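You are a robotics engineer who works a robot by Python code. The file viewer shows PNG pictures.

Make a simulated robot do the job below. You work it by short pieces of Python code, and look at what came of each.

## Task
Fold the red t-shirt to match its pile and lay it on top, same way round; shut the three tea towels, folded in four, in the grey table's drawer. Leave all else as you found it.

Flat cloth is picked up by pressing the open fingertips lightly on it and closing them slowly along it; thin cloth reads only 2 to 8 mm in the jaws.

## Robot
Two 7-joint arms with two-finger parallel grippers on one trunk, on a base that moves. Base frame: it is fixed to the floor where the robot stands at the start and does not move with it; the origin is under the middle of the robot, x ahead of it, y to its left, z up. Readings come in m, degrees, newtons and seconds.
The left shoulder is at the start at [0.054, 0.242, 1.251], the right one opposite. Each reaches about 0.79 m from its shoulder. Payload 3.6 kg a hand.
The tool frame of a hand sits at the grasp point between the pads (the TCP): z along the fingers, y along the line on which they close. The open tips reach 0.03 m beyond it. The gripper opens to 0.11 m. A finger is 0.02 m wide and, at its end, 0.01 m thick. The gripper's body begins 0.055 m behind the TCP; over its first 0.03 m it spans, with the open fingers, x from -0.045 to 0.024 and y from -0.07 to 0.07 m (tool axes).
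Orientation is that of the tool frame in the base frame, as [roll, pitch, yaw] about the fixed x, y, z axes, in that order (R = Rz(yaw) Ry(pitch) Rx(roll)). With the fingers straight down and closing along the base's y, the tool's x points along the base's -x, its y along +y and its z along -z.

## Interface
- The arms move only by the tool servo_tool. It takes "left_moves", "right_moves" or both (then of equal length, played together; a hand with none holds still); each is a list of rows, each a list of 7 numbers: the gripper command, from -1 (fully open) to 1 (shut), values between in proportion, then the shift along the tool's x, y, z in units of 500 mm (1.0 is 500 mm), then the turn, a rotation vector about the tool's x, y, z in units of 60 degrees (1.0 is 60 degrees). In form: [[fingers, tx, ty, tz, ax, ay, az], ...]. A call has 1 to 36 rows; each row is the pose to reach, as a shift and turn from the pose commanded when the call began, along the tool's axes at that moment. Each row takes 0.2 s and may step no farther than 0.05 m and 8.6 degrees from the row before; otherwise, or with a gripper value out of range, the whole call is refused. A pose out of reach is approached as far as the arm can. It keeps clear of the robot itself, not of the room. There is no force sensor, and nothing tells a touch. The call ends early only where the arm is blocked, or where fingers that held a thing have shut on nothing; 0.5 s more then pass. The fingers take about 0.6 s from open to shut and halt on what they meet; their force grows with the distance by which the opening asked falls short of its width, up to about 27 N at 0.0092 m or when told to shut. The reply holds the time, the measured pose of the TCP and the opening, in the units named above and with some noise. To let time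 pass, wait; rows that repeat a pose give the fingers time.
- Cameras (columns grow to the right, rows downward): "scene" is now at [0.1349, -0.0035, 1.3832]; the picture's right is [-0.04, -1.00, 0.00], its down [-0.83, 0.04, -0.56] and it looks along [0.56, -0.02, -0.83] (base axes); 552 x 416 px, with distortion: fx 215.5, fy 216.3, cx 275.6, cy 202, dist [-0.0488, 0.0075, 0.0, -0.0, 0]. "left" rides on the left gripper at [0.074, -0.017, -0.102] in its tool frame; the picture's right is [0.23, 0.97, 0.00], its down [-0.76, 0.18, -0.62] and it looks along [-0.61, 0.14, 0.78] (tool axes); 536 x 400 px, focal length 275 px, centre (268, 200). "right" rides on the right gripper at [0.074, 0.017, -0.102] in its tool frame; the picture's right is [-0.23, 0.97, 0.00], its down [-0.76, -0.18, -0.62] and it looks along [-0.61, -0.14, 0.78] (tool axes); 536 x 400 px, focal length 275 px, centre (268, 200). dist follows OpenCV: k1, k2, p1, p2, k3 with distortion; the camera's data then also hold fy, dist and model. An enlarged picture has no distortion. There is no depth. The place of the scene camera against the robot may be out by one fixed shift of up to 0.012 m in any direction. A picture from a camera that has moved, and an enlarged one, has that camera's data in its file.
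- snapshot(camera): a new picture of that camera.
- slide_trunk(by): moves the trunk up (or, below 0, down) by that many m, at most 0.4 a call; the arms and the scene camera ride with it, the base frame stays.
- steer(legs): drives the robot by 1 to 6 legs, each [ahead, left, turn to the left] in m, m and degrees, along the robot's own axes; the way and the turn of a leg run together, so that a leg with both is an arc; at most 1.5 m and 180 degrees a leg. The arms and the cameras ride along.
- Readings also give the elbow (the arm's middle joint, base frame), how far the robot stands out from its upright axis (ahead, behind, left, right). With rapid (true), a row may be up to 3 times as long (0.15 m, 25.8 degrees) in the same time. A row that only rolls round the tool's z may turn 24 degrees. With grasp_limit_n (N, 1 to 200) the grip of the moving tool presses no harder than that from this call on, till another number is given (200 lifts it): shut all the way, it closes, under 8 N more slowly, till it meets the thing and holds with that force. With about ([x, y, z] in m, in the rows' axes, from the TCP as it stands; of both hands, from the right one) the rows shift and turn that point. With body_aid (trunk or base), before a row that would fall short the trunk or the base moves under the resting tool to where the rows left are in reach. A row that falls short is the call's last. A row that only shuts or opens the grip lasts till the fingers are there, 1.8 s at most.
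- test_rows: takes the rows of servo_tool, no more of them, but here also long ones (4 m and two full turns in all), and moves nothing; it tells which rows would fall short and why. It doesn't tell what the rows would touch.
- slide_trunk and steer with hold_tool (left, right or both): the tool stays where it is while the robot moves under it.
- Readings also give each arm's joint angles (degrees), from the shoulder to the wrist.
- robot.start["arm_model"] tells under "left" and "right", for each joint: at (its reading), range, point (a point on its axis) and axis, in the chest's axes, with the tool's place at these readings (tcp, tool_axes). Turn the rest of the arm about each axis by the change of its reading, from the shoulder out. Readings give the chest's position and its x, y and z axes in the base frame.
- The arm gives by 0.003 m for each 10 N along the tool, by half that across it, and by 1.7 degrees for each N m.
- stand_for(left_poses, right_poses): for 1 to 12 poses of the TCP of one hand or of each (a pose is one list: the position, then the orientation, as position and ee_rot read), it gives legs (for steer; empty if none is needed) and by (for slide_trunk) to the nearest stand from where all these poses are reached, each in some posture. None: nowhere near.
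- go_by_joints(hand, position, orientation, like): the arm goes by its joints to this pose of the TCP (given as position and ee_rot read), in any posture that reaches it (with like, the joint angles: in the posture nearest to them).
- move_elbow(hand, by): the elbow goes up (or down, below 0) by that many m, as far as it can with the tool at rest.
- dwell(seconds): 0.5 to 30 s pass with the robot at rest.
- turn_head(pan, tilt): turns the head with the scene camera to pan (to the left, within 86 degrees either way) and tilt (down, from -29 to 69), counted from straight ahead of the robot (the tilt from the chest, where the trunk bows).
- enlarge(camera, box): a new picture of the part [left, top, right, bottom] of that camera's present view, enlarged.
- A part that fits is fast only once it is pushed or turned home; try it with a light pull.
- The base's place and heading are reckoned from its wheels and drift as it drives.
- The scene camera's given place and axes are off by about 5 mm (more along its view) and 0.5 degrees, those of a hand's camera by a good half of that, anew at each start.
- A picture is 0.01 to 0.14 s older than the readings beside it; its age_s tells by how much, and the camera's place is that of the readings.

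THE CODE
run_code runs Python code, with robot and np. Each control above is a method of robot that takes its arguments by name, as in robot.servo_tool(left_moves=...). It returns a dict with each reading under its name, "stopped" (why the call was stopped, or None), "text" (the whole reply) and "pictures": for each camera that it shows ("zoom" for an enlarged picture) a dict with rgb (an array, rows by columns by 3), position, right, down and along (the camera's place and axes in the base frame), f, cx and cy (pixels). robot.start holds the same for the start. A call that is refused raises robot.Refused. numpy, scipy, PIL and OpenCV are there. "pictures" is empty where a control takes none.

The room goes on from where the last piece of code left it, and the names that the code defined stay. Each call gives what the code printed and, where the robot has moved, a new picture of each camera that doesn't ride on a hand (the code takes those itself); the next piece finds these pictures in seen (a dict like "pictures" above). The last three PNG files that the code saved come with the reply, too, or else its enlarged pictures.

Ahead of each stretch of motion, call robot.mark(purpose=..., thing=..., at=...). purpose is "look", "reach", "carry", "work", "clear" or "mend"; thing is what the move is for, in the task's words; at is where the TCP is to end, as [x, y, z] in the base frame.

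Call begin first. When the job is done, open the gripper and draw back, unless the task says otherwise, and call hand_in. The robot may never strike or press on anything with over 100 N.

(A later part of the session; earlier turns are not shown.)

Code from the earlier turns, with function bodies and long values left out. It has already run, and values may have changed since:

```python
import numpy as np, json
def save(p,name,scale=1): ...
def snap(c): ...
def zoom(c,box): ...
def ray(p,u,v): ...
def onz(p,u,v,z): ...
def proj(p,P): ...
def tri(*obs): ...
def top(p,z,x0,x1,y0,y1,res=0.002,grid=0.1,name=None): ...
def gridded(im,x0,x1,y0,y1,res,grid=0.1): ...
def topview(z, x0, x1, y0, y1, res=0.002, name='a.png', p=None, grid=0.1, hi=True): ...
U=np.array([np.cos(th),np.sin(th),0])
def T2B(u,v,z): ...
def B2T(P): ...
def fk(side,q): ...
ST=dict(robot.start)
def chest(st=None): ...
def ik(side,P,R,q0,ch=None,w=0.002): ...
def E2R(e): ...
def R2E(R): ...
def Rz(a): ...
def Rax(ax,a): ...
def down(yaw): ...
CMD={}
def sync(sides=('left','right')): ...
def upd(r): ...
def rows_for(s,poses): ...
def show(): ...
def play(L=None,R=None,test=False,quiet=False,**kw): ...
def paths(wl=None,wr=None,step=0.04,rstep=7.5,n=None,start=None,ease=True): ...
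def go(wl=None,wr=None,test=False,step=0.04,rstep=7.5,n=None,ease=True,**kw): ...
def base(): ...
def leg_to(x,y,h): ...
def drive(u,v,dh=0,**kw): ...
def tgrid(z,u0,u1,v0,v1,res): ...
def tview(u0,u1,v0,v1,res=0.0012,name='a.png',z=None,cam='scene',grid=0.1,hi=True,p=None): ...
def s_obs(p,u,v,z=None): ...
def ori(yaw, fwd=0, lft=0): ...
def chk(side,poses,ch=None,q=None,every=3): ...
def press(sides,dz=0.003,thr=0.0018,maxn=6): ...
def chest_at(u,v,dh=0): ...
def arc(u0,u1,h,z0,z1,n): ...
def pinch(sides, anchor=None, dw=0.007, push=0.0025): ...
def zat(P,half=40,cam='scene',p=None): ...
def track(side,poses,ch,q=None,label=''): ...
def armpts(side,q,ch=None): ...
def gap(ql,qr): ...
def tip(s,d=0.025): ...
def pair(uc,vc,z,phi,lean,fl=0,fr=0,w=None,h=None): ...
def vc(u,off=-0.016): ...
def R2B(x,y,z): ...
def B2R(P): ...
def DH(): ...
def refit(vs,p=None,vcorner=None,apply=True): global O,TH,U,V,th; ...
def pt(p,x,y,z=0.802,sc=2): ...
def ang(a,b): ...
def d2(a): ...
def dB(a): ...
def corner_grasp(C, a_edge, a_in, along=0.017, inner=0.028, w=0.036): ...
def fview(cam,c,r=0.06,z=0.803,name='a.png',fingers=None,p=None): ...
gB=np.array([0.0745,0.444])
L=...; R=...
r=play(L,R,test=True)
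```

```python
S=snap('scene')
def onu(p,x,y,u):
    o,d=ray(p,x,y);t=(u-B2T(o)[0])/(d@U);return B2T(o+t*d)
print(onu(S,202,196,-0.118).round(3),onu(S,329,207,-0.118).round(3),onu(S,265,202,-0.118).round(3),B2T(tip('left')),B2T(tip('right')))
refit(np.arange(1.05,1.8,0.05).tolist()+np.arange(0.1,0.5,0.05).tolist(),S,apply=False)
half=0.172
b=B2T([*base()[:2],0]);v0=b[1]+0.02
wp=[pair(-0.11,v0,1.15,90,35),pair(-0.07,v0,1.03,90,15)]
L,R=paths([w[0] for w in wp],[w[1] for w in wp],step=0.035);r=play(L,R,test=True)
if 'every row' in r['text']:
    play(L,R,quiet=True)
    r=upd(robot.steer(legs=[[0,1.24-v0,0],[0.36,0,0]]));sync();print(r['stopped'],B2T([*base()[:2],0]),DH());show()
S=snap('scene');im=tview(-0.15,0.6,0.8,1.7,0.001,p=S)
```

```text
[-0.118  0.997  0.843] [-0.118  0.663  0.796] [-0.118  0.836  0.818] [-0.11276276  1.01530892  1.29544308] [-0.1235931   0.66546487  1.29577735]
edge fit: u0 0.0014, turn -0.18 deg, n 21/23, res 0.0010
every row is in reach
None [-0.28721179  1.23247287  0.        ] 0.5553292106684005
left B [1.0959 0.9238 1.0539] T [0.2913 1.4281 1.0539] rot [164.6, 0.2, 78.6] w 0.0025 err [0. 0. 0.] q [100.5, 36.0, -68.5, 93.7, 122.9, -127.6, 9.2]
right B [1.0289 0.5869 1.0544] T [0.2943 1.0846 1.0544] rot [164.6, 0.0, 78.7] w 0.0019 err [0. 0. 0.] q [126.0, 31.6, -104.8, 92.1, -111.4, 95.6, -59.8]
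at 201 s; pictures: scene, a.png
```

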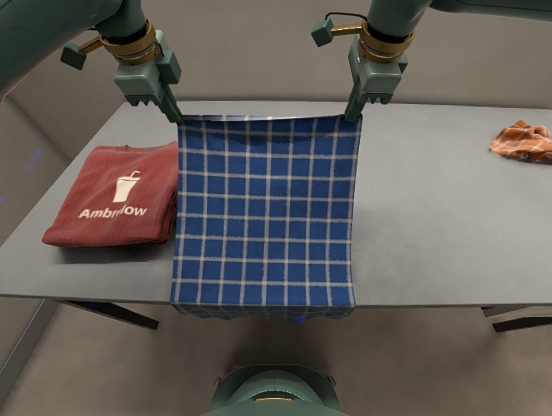

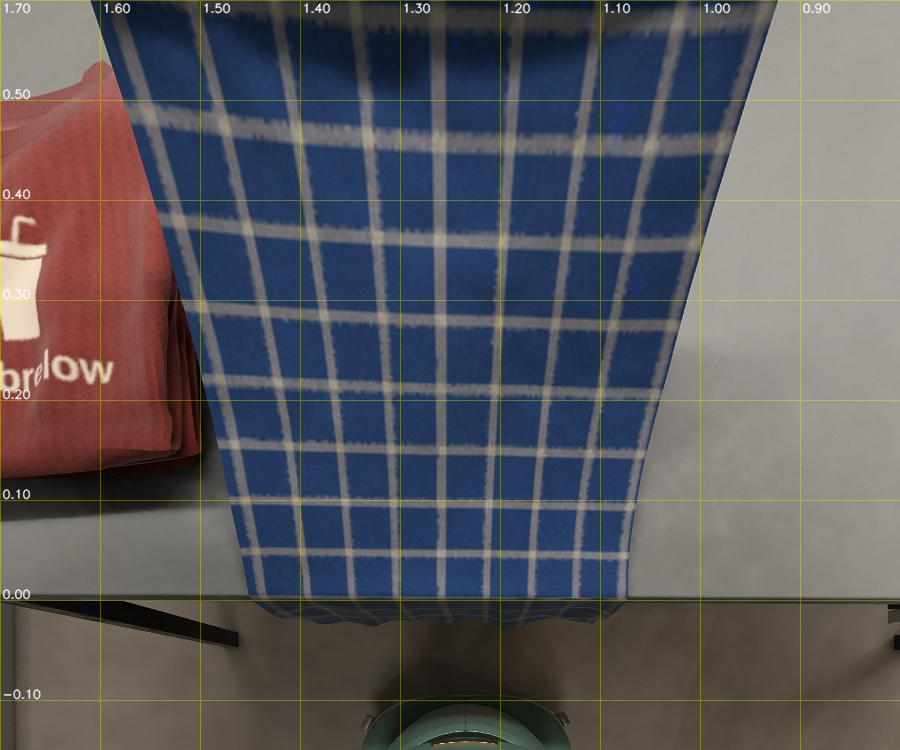

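```python
v0=1.254
wp=[pair(0.38,v0,1.04,90,28),pair(0.455,v0,1.05,90,42)]
L,R=paths([w[0] for w in wp],[w[1] for w in wp],step=0.025);r=play(L,R,test=True)
if 'every row' in r['text']: play(L,R)
S=snap('scene');im=tview(-0.15,0.6,0.8,1.7,0.001,p=S)
```

```text
every row is in reach
left B [1.2394 0.8909 1.0683] T [0.4385 1.4252 1.0683] rot [138.0, -0.2, 77.9] w 0.0025 err [ 0.  -0.9 -0.3] q [93.1, 24.6, -58.5, 73.3, 76.0, -97.6, -22.2]
right B [1.1698 0.555  1.0684] T [0.4387 1.0821 1.0684] rot [138.0, -0.1, 78.4] w 0.0019 err [ 0.5  0.  -0.2] q [118.5, 24.6, -103.5, 73.1, -127.4, 72.5, -54.0]
at 204 s; pictures: scene, a.png
```

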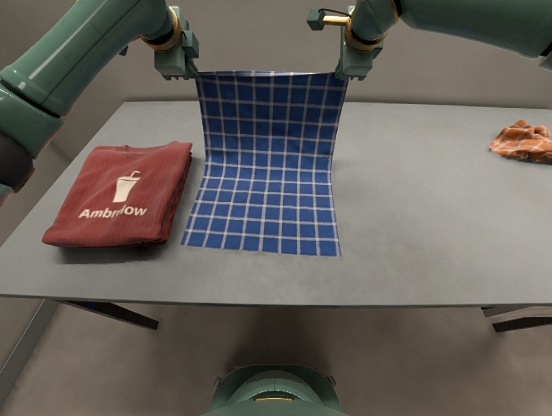

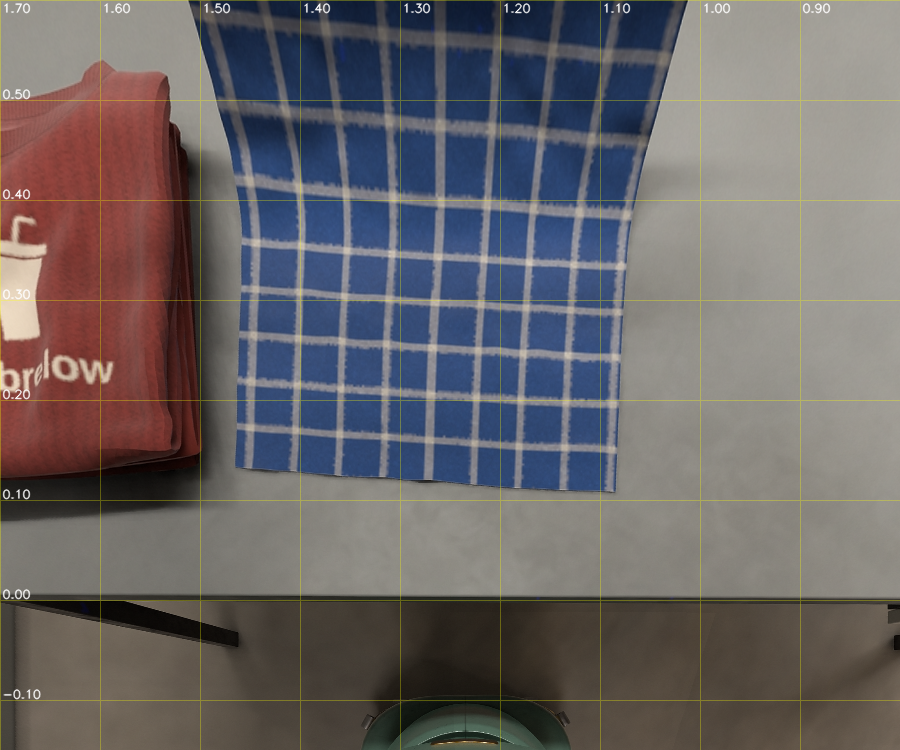

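```python
wp=[pair(0.385,1.26,1.045,89,38),pair(0.26,1.268,0.94,87,35),pair(0.145,1.273,0.822,86.4,33)]
L,R=paths([w[0] for w in wp],[w[1] for w in wp],step=0.025);r=play(L,R,test=True)
if 'every row' in r['text']: play(L,R)
S=snap('scene');im=tview(0.0,0.5,0.95,1.6,0.0006,p=S,grid=0.05);save(snap('left'),'b.png',2);save(snap('right'),'c.png',2)
```

```text
every row is in reach
left B [0.9531 0.9712 0.843 ] T [0.1418 1.4454 0.843 ] rot [147.1, 0.0, 74.7] w 0.0025 err [-0.4  0.   0. ] q [56.7, 57.7, -71.5, 138.6, 59.0, -100.0, 13.8]
right B [0.8626 0.6395 0.8432] T [0.1208 1.1023 0.8432] rot [147.2, 0.0, 74.6] w 0.0019 err [0.2 0.  0.2] q [122.6, 14.5, -142.1, 137.9, -163.6, 80.9, 30.3]
at 208 s; pictures: scene, a.png, b.png, c.png
```

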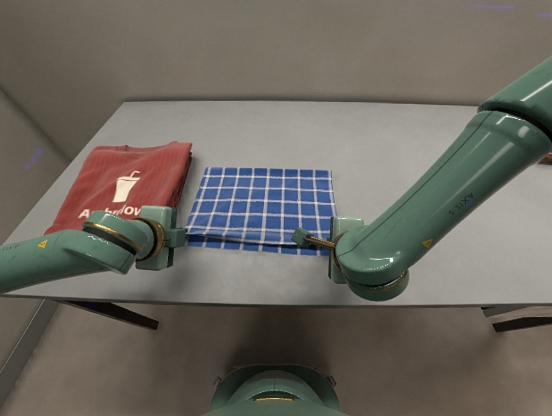

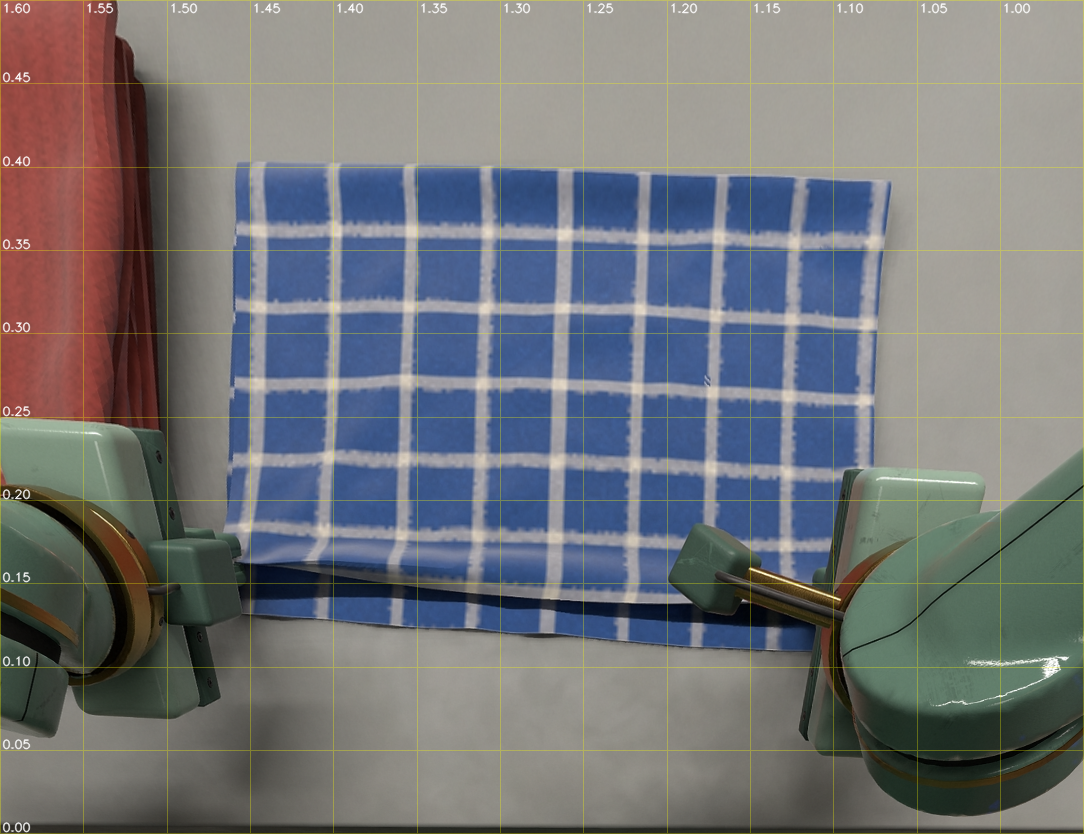

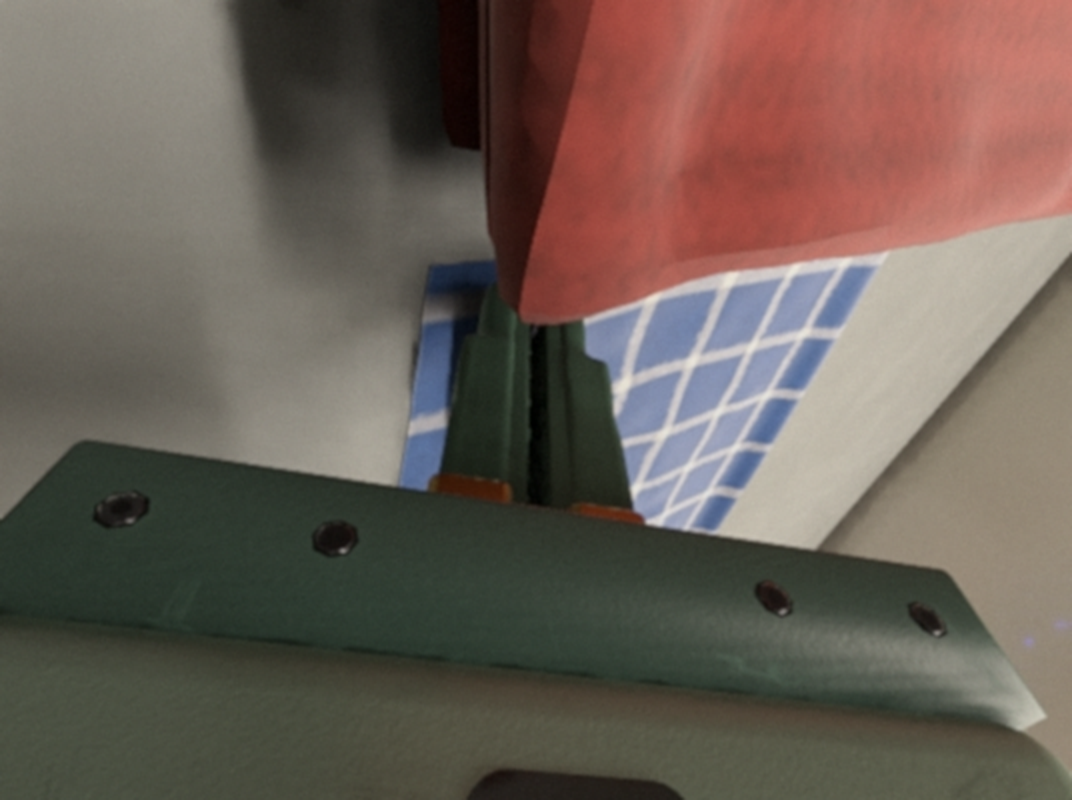

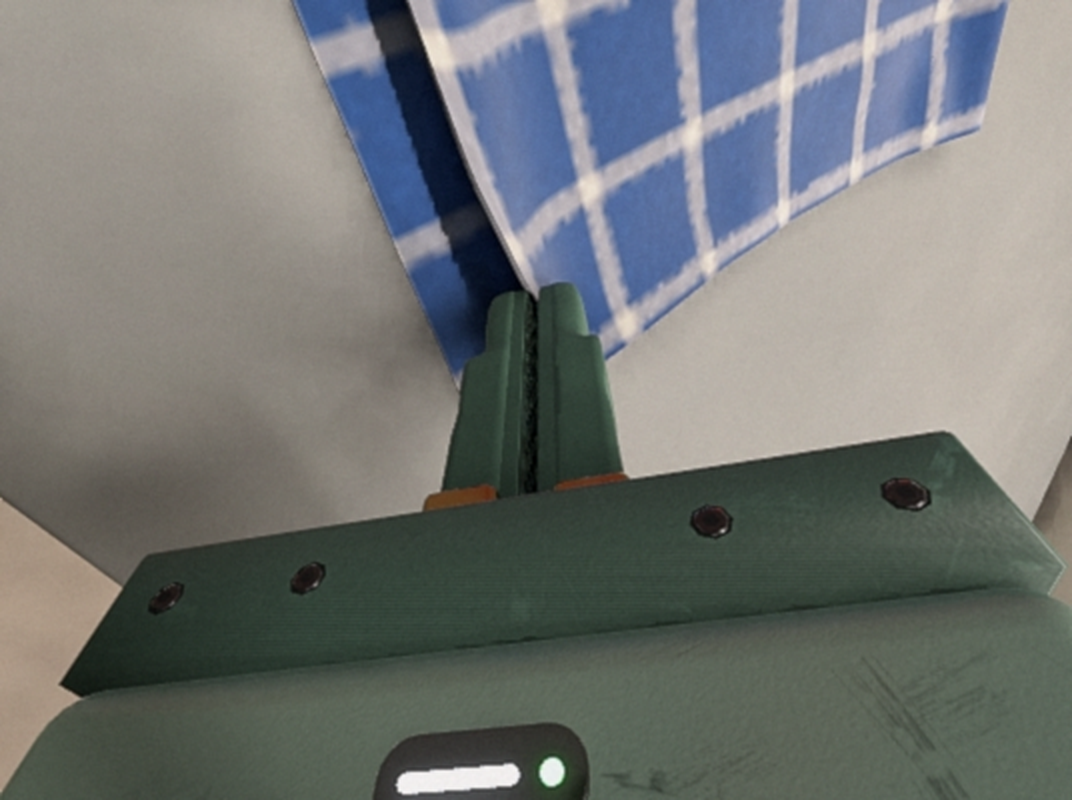

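```python
def release_back(uc,vc_,z,phi,lean,du=-0.008,end=None):
    d=d2(phi-90)
    def P(a,dz,l,w,h=None): return pair(uc+a*d[0],vc_+a*d[1],z+dz,phi,l,w=w,h=h)
    o=[P(du*0.6,-0.003,lean-2,0.0),P(du,-0.005,lean-4,0.0),P(du-0.001,-0.004,lean-5,0.016),P(du-0.003,-0.003,lean-6,0.026),P(du-0.012,-0.001,lean-9,0.026),P(du-0.024,0.006,lean-13,0.028),P(du-0.033,0.025,lean-17,0.03),P(du-0.036,0.055,lean-21,0.034)]
    return [x[0] for x in o],[x[1] for x in o]
L,R=release_back(0.145,1.273,0.822,86.4,33)
L2_,R2_=paths([(T2B(0.09,1.47,0.96),ori(90,5),0.036),(T2B(0.07,1.58,1.0),ori(100),0.036)],[(T2B(0.08,1.04,0.96),ori(90,5),0.036),(T2B(0.08,0.90,1.0),ori(100),0.036)],start={'left':L[-1],'right':R[-1]})
r=play(L+L2_,R+R2_,test=True)
if 'every row' in r['text']:
    play(L[:2],R[:2],quiet=True)
    robot.mark(purpose='clear',thing='blue tea towel',at=list(L2_[-1][0]))
    play(L[2:]+L2_,R[2:]+R2_)
S=snap('scene');im=tview(0.0,0.5,0.95,1.6,0.0006,p=S,grid=0.05)
```

```text
every row is in reach
left B [0.91   1.1177 1.0001] T [0.0698 1.5801 1.0001] rot [-180.0, 0.0, 88.0] w 0.0365 err [-0.2  0.1  0.1] q [92.2, 82.2, -66.2, 133.1, 144.0, -126.7, 15.6]
right B [0.7814 0.4502 0.9996] T [0.0798 0.9004 0.9996] rot [179.9, 0.0, 88.1] w 0.0367 err [-0.1  0.4 -0.4] q [144.3, 79.5, -122.1, 133.3, -115.0, 112.8, -84.2]
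at 213 s; pictures: scene, a.png
```

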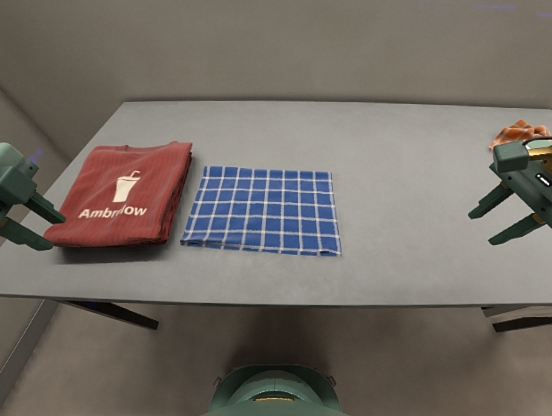

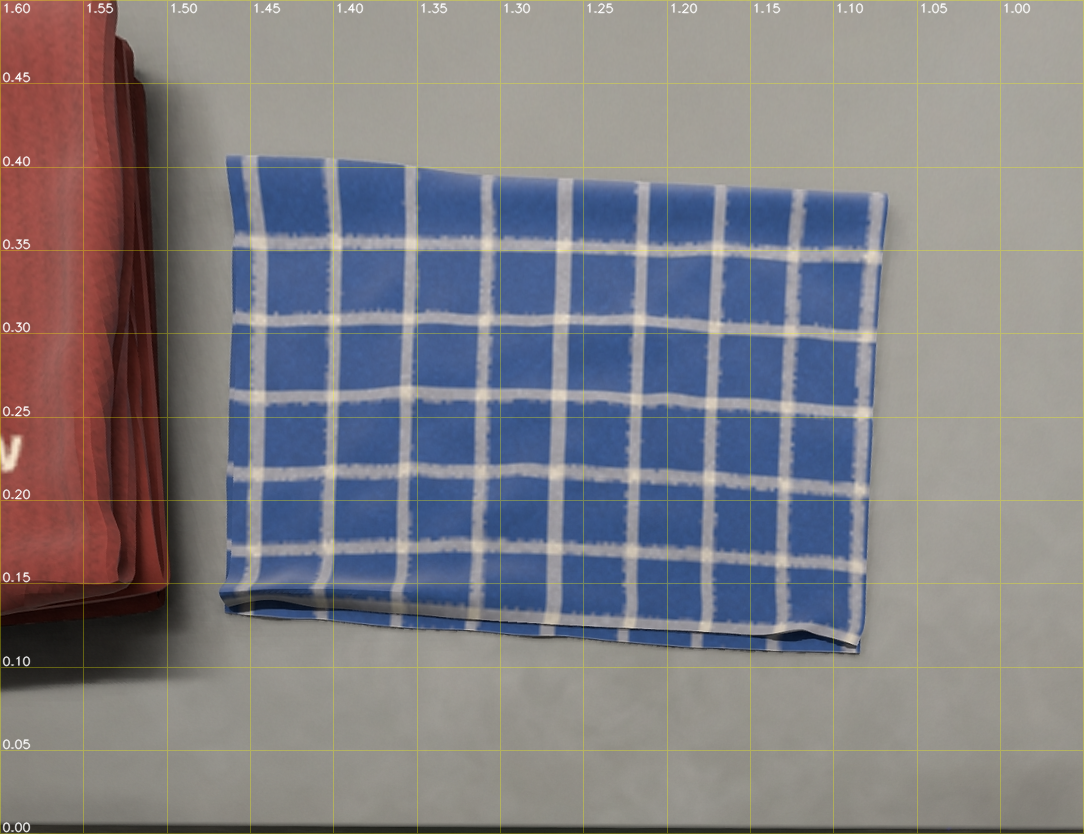

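```python
robot.mark(purpose='reach',thing='green tea towel',at=list(T2B(0.34,0.19,0.832)))
drive(-0.29,0.22,0)
S=snap('scene');refit(np.arange(0.05,0.8,0.04),S)
im=tview(-0.1,0.8,-0.15,0.65,0.001,p=S,z=0.80)
Zg=zat(T2B(0.19,0.11,0.82),75);save(Zg,'b.png',2)
Zo=zat(T2B(0.53,0.33,0.82),48);save(Zo,'c.png',2);print(B2T([*base()[:2],0]),DH())
```

```text
leg [-0.008 -1.012 -0.555] stopped None base T [-0.292  0.207  0.   ] dh -0.5
edge fit: u0 -0.0051, turn -0.42 deg, n 19/19, res 0.0004
[-0.28835095  0.20459172  0.        ] -0.12501183880771904
at 218 s; pictures: scene, a.png, b.png, c.png
```

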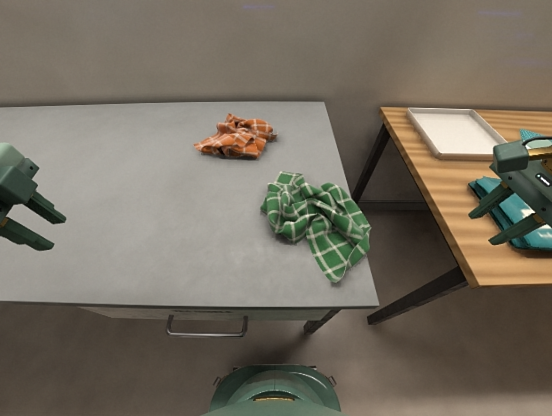

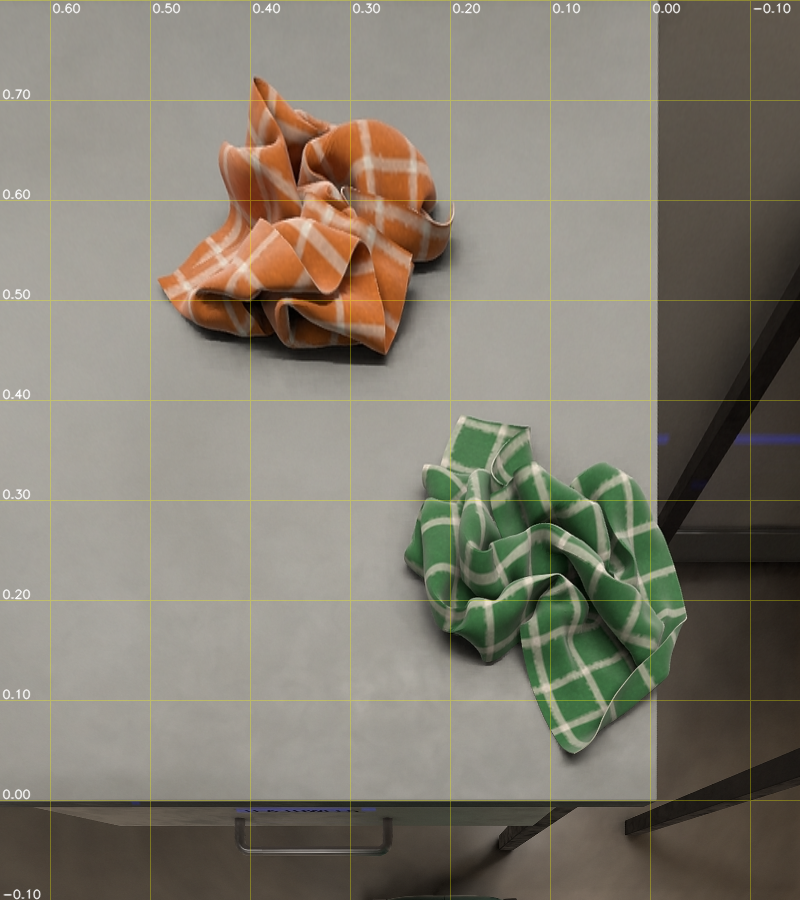

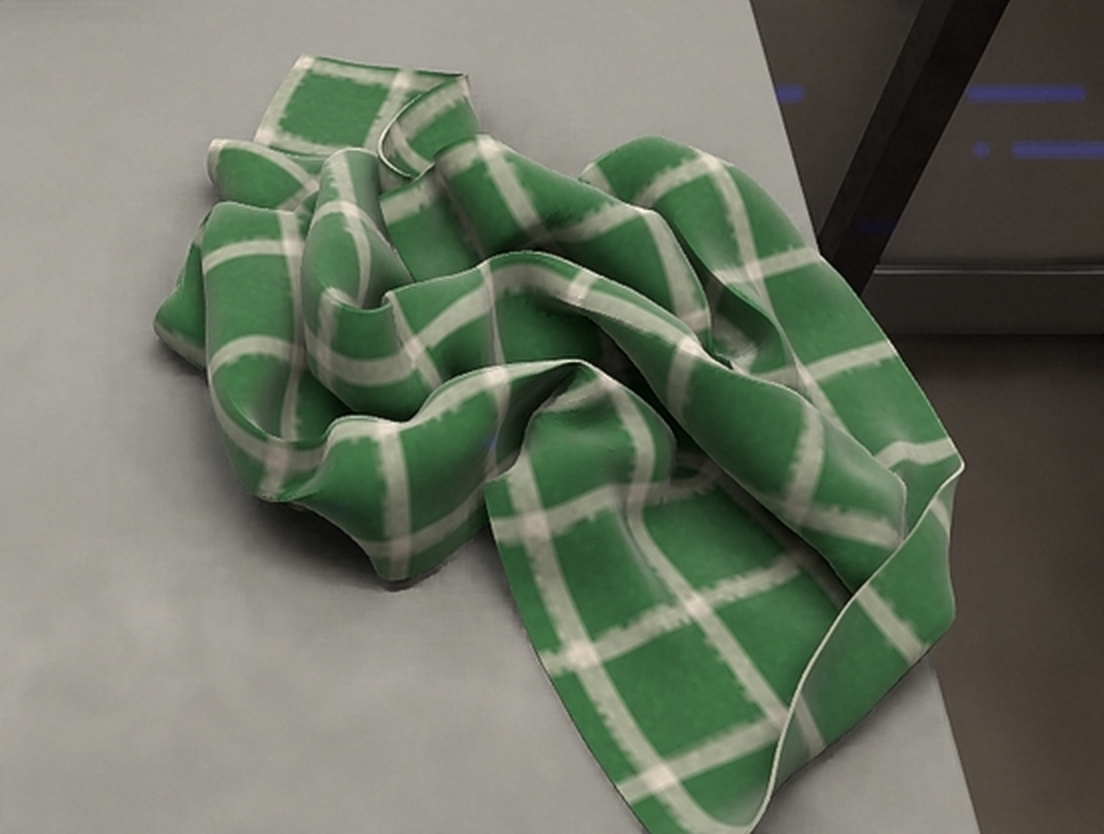

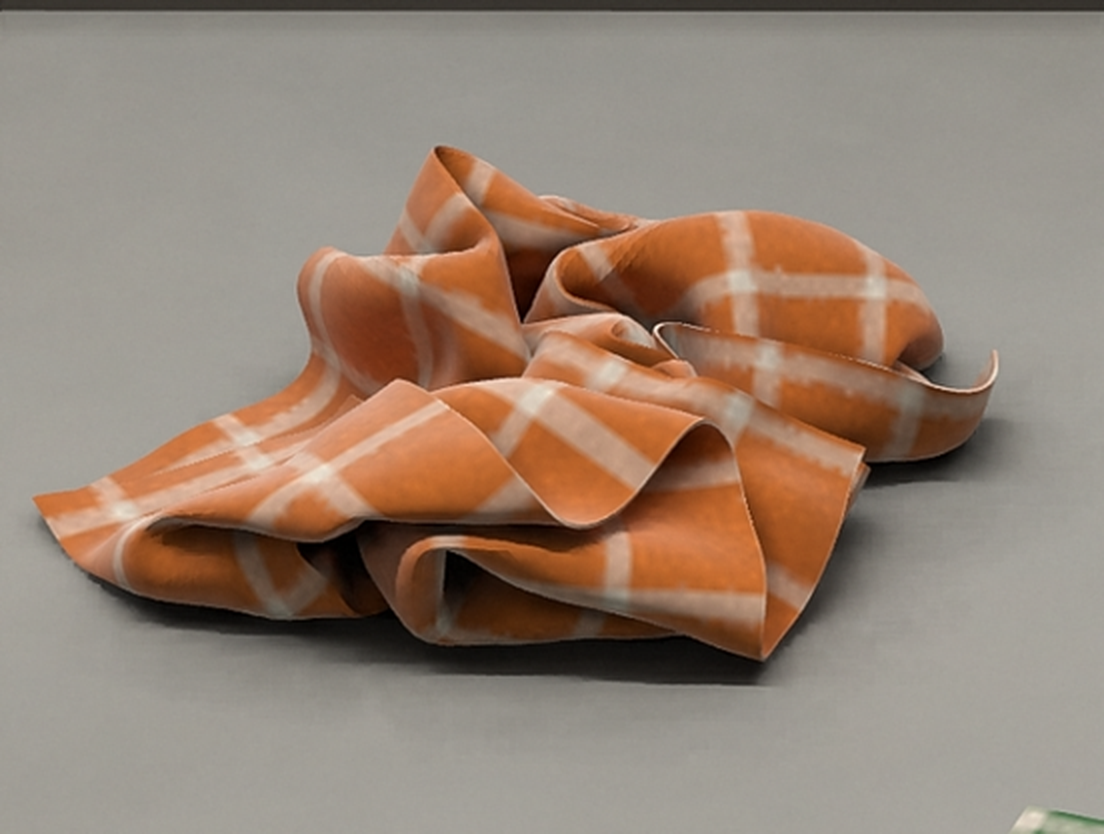

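```python
Zc=zat(T2B(0.075,0.07,0.81),36);save(Zc,'a.png',2)
Zd=zat(T2B(0.31,0.08,0.81),32);save(Zd,'b.png',2)
```

```text
at 218 s; pictures: a.png, b.png
```

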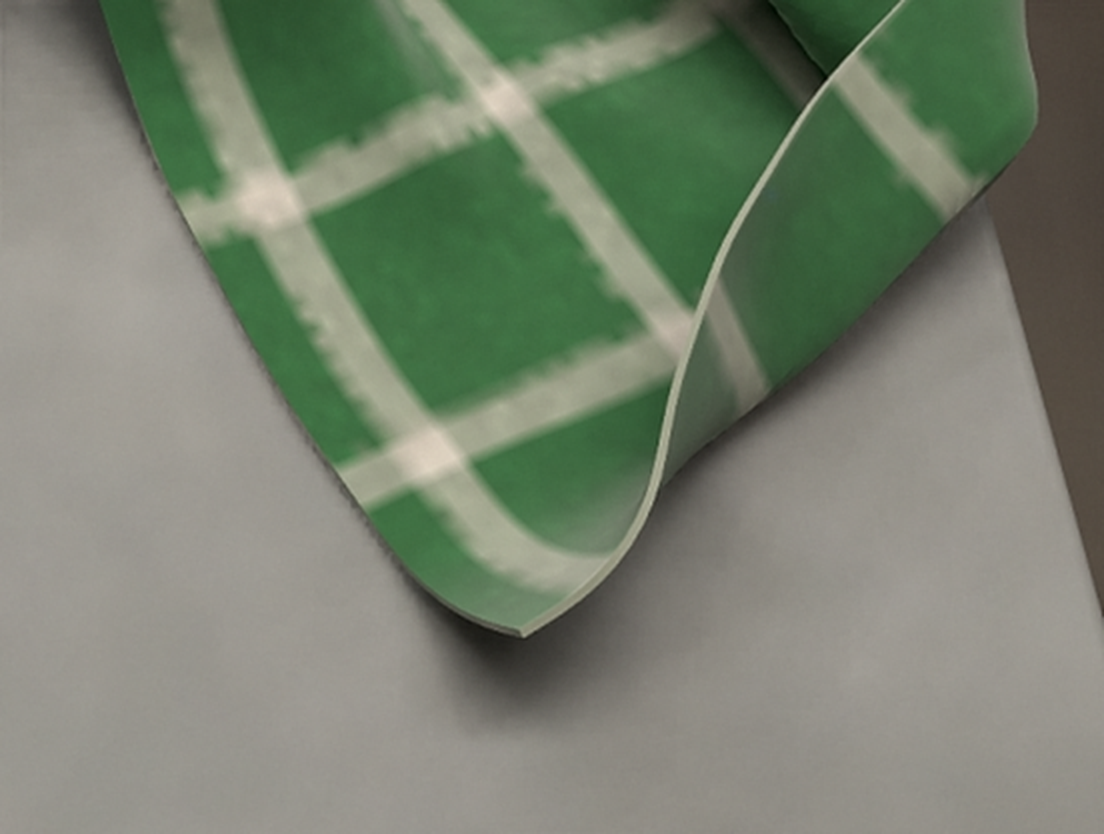

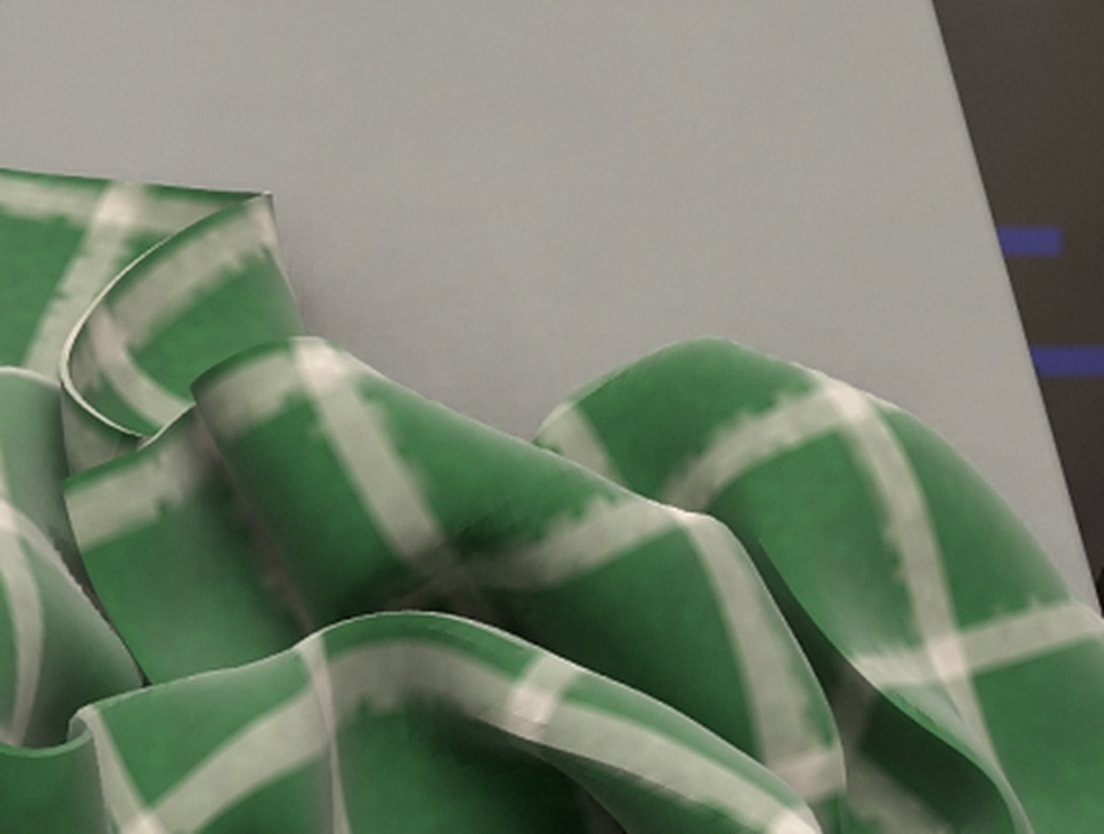

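```python
L,R=paths([(T2B(0.10,0.35,0.98),ori(115),0.036),(T2B(0.065,0.09,0.92),ori(130),0.036)],[(T2B(0.22,-0.06,1.0),ori(55),0.036),(T2B(0.335,0.03,0.93),ori(10),0.036)],step=0.04)
ql=chk('left',L,every=5);qr=chk('right',R,every=5);print(gap(ql,qr));r=play(L,R,test=True)
```

```text
left 0 [0.08 0.54 1.  ] [  93.   80.  -67.  133.  144. -127.   19.] 0.0 0.0
left 5 [0.1  0.39 0.98] [ 100.   49.  -78.  131.  139. -123.   57.] 0.0 0.0
left 10 [0.09 0.21 0.95] [ 100.   15.  -86.  115.  128. -115.   82.] 0.0 0.0
left 14 [0.06 0.09 0.92] [  97.   -8.  -90.   97.  122. -111.   91.] 0.0 0.0
right 0 [ 0.09 -0.13  1.  ] [ 143.   77. -122.  132. -114.  111.  -81.] 0.0 0.0
right 5 [ 0.2  -0.07  1.  ] [ 129.   54. -114.  108. -107.  101.  -44.] 0.0 0.0
right 10 [ 0.29 -0.01  0.97] [ 118.   35. -110.   83. -105.   99.  -15.] 0.0 0.0
right 14 [0.34 0.03 0.93] [ 110.   23. -108.   66. -106.   96.    2.] 0.0 0.0
(np.float64(0.206), np.int64(23), np.int64(7))
every row is in reach
at 218 s; pictures: scene
```

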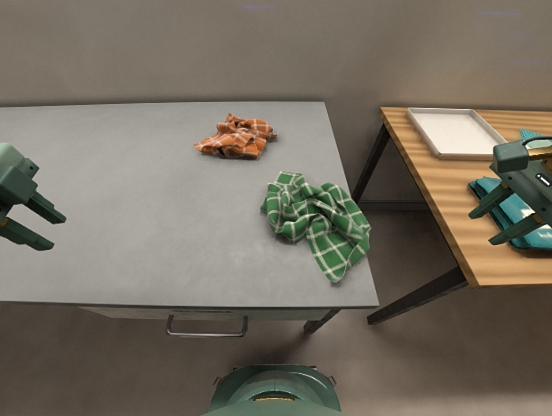

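```python
play(L,R)
Lh=snap('left');Rh=snap('right');save(Lh,'a.png',2);save(Rh,'b.png',2)
save(zat(T2B(0.30,0.08,0.81),100,'right'),'c.png',2)
```

```text
left B [ 0.5971 -0.34    0.9197] T [0.0648 0.0897 0.9197] rot [179.8, 0.0, 117.6] w 0.0365 err [-0.2 -0.3 -0.3] q [97.2, -7.8, -89.7, 97.2, 122.1, -111.8, 91.1]
right B [ 0.8491 -0.4545  0.9304] T [0.3353 0.0309 0.9304] rot [-179.9, 0.2, -2.2] w 0.0367 err [0.5 0.8 0.4] q [110.5, 23.0, -108.6, 66.3, -105.0, 95.6, 1.8]
at 222 s; pictures: scene, a.png, b.png, c.png
```

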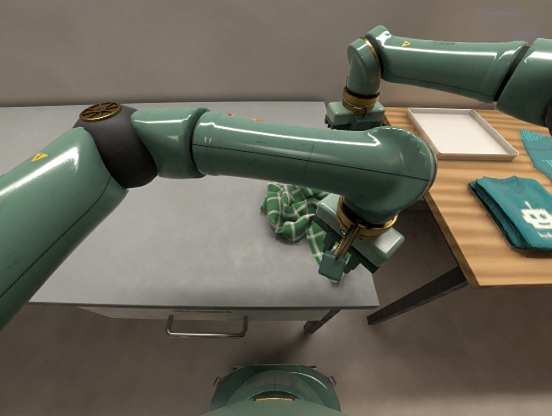

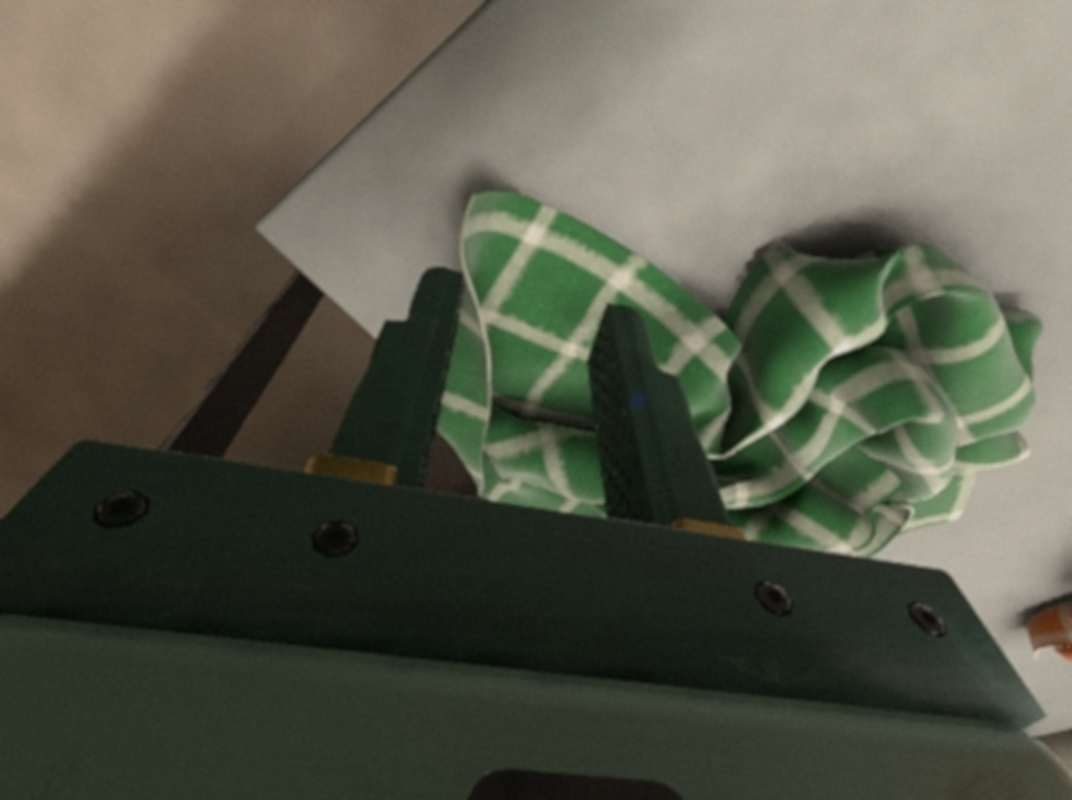

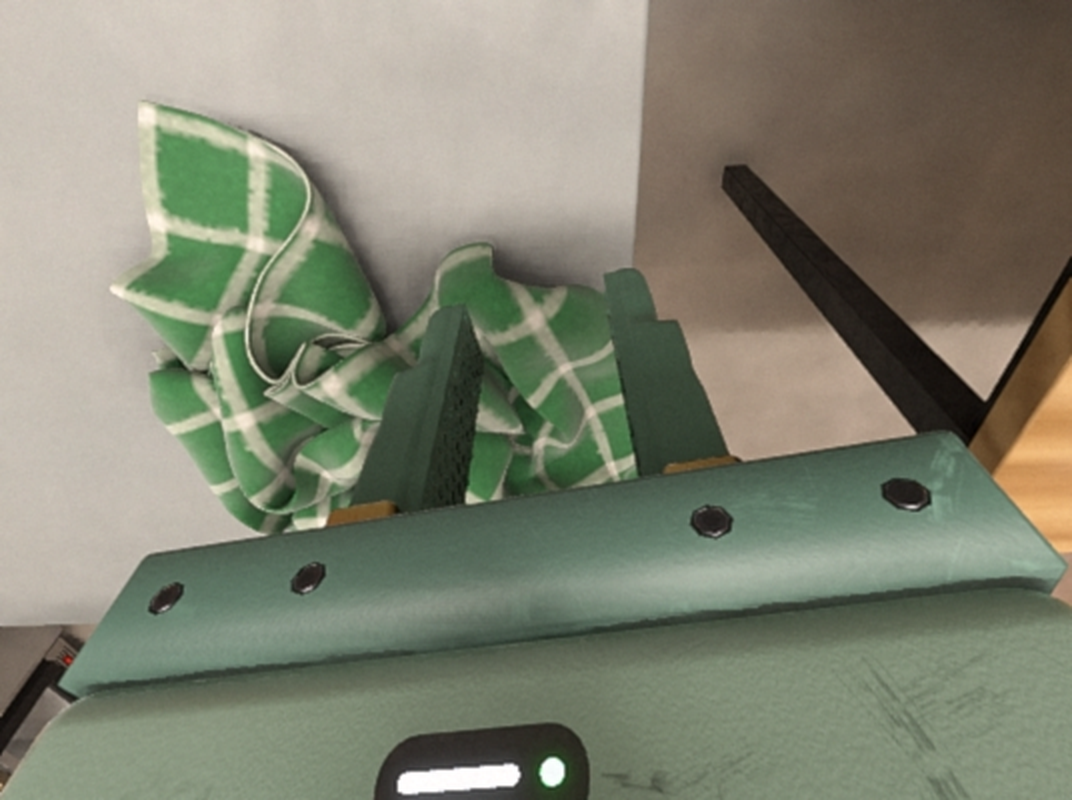

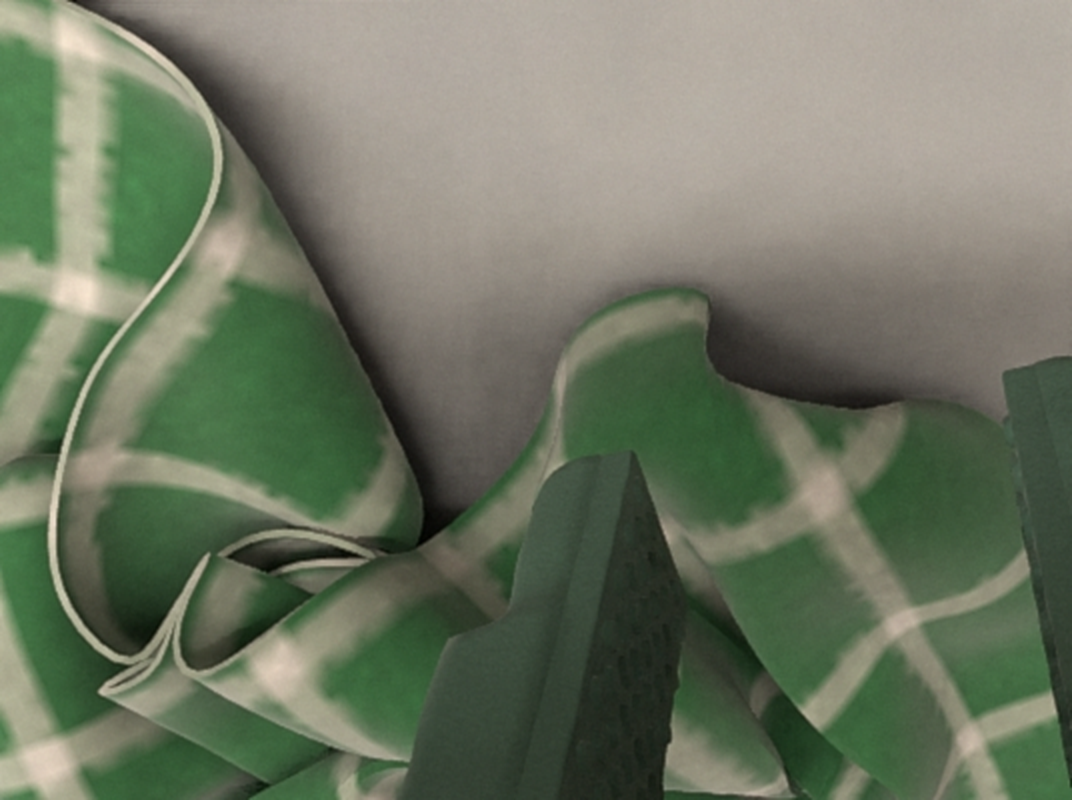

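```python
for n,a,b in(('C',(523,636),(471,197)),('edge s8',(610,565),(462,238)),('edge s7',(710,280),(480,315)),('edge s6',(845,65),(491,412)),('cross',(433,457),(535,236)),('cross2',(268,203),(621,278))):
    X,e=tri((Zc,a[0]/2,a[1]/2),(Lh,b[0]/2,b[1]/2));print(n,B2T(X).round(3),e,pt(Lh,*b).round(3))
fview('left',(0.07,0.065),z=0.82,p=Lh,fingers=[((0.058,0.066),35,0.036)])
```

```text
C [0.048 0.073 0.797] [0.0024, 0.0024] [0.047 0.072 0.802]
edge s8 [0.055 0.062 0.809] [0.0024, 0.0024] [0.058 0.058 0.802]
edge s7 [0.077 0.057 0.845] [0.0035, 0.0035] [0.09  0.04  0.802]
edge s6 [0.121 0.021 0.828] [0.0003, 0.0003] [0.137 0.007 0.802]
cross [0.109 0.058 0.698] [0.0008, 0.0008] [0.075 0.082 0.802]
cross2 [0.124 0.098 0.777] [0.0019, 0.0019] [0.113 0.101 0.802]
at 222 s; pictures: a.png
```

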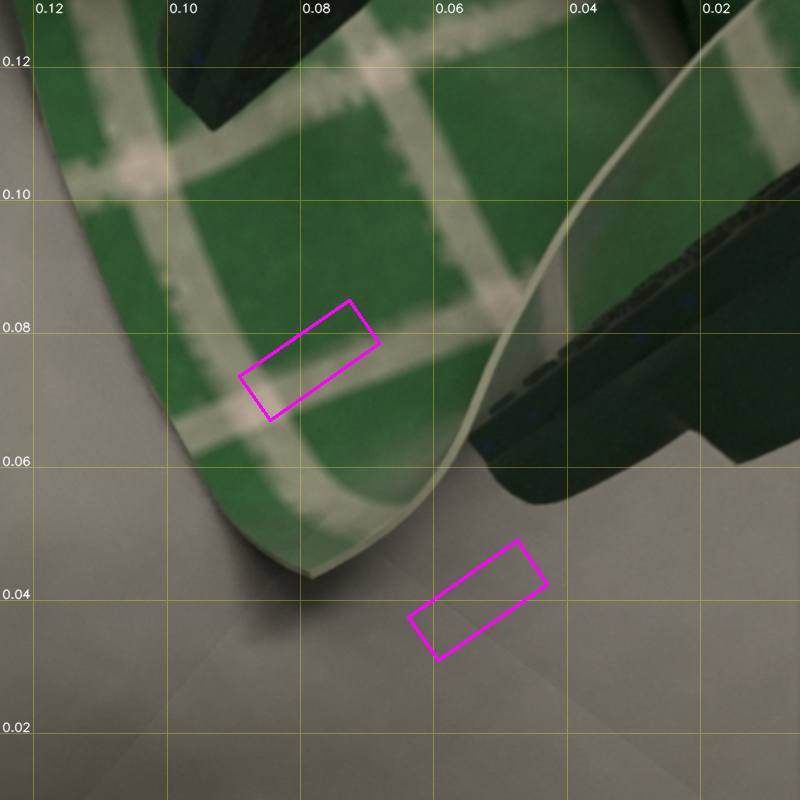

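```python
robot.mark(purpose='reach',thing='green tea towel',at=list(T2B(0.052,0.066,0.83)))
gC=np.array([0.053,0.066])
go([(T2B(*gC,0.87),ori(126),0.036),(T2B(*gC,0.829),)],None,step=0.018)
save(snap('left'),'a.png',2)
pinch(['left'],None,dw=0.009,push=0.002)
save(snap('left'),'b.png',2)
```

```text
left B [ 0.5801 -0.3605  0.8308] T [0.0525 0.0661 0.8308] rot [-179.8, 0.0, 114.0] w 0.0365 err [-0.4  0.2  1.8] q [84.1, -12.0, -95.3, 89.8, 107.2, -107.2, 83.2]
right B [ 0.8489 -0.4546  0.9303] T [0.3351 0.0308 0.9303] rot [-179.9, 0.1, -2.1] w 0.0367 err [0.3 0.7 0.3] q [110.3, 23.0, -108.6, 66.2, -105.0, 95.4, 1.7]
left B [ 0.5798 -0.3608  0.8307] T [0.0523 0.0657 0.8307] rot [179.8, 0.1, 114.1] w 0.0019 err [-0.7 -0.1  1.7] q [84.3, -12.2, -95.5, 89.9, 107.1, -107.3, 83.7]
right B [ 0.8491 -0.4549  0.9299] T [0.3354 0.0305 0.9299] rot [-179.9, 0.2, -2.1] w 0.0367 err [ 0.5  0.4 -0.1] q [110.3, 23.0, -108.6, 66.2, -105.0, 95.5, 1.7]
at 226 s; pictures: scene, a.png, b.png
```

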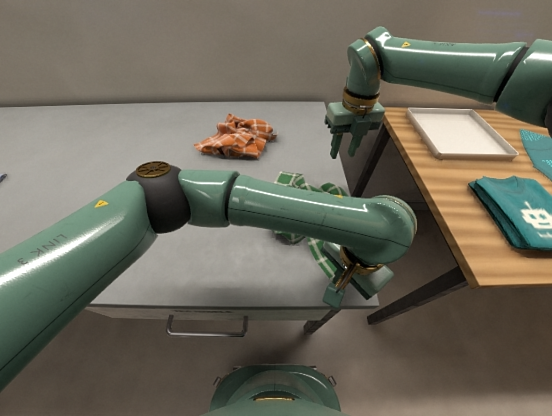

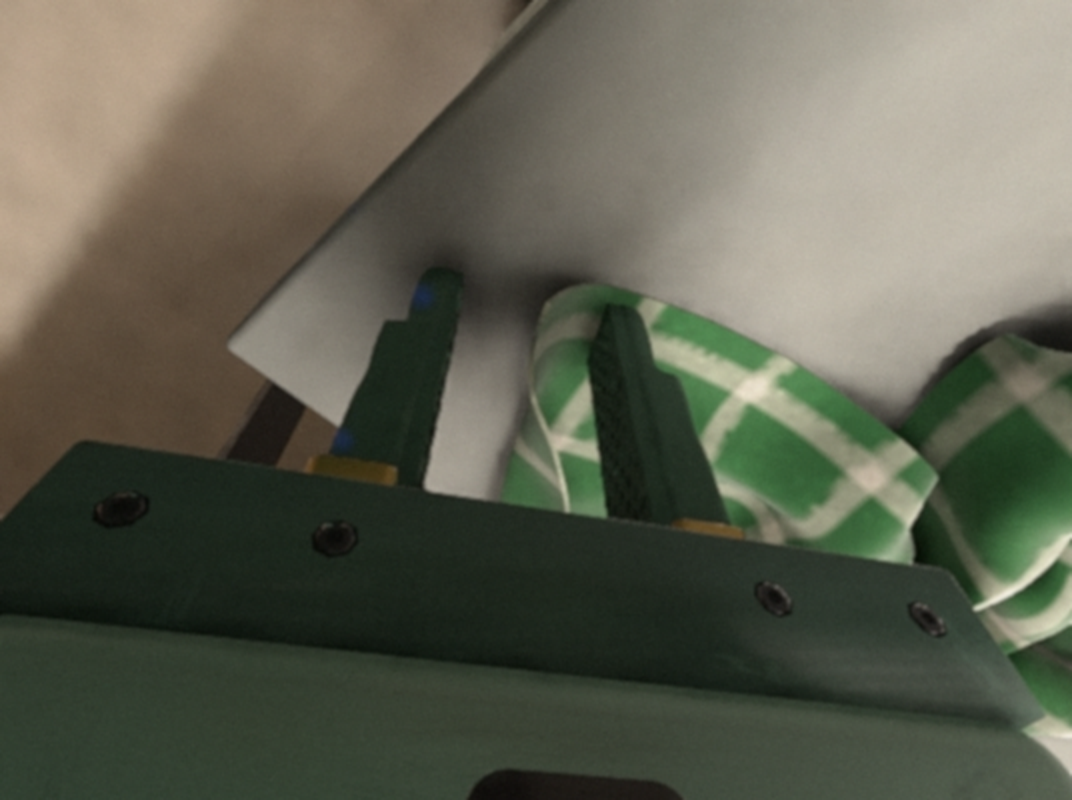

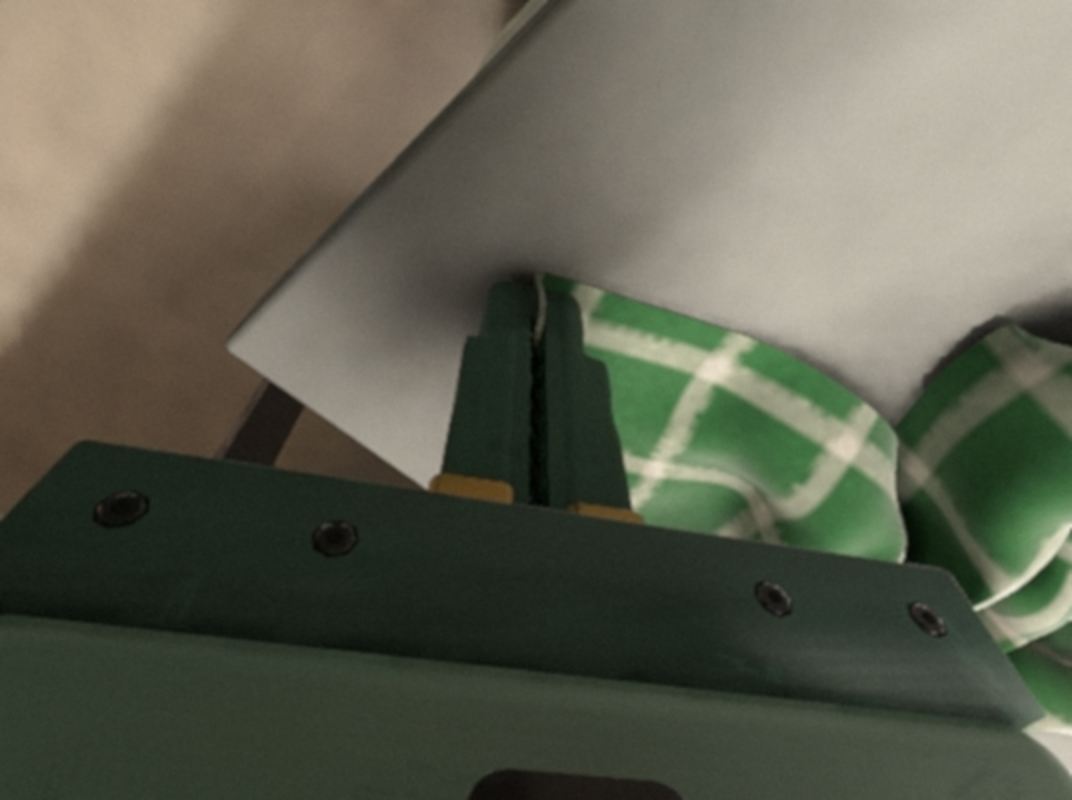

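```python
robot.mark(purpose='work',thing='green tea towel',at=list(T2B(0.025,0.12,1.03)))
L,_=paths([(T2B(0.04,0.075,0.92),ori(135)),(T2B(0.025,0.12,1.03),ori(150))],None,step=0.025)
r=play(L,None,test=True)
if 'every row' in r['text']: play(L,None)
Lh=snap('left');Rh=snap('right');save(Lh,'a.png',2);save(Rh,'b.png',2)
```

```text
every row is in reach
left B [ 0.5647 -0.3015  1.0304] T [0.025  0.1205 1.0304] rot [-179.9, 0.1, 137.7] w 0.0019 err [0.1 0.5 0.4] q [116.7, -3.4, -84.1, 107.4, 141.0, -109.5, 116.7]
right B [ 0.8491 -0.455   0.9296] T [0.3354 0.0304 0.9296] rot [-179.9, 0.2, -2.1] w 0.0367 err [ 0.5  0.3 -0.4] q [110.4, 23.1, -108.6, 66.3, -105.0, 95.5, 1.7]
at 229 s; pictures: scene, a.png, b.png
```

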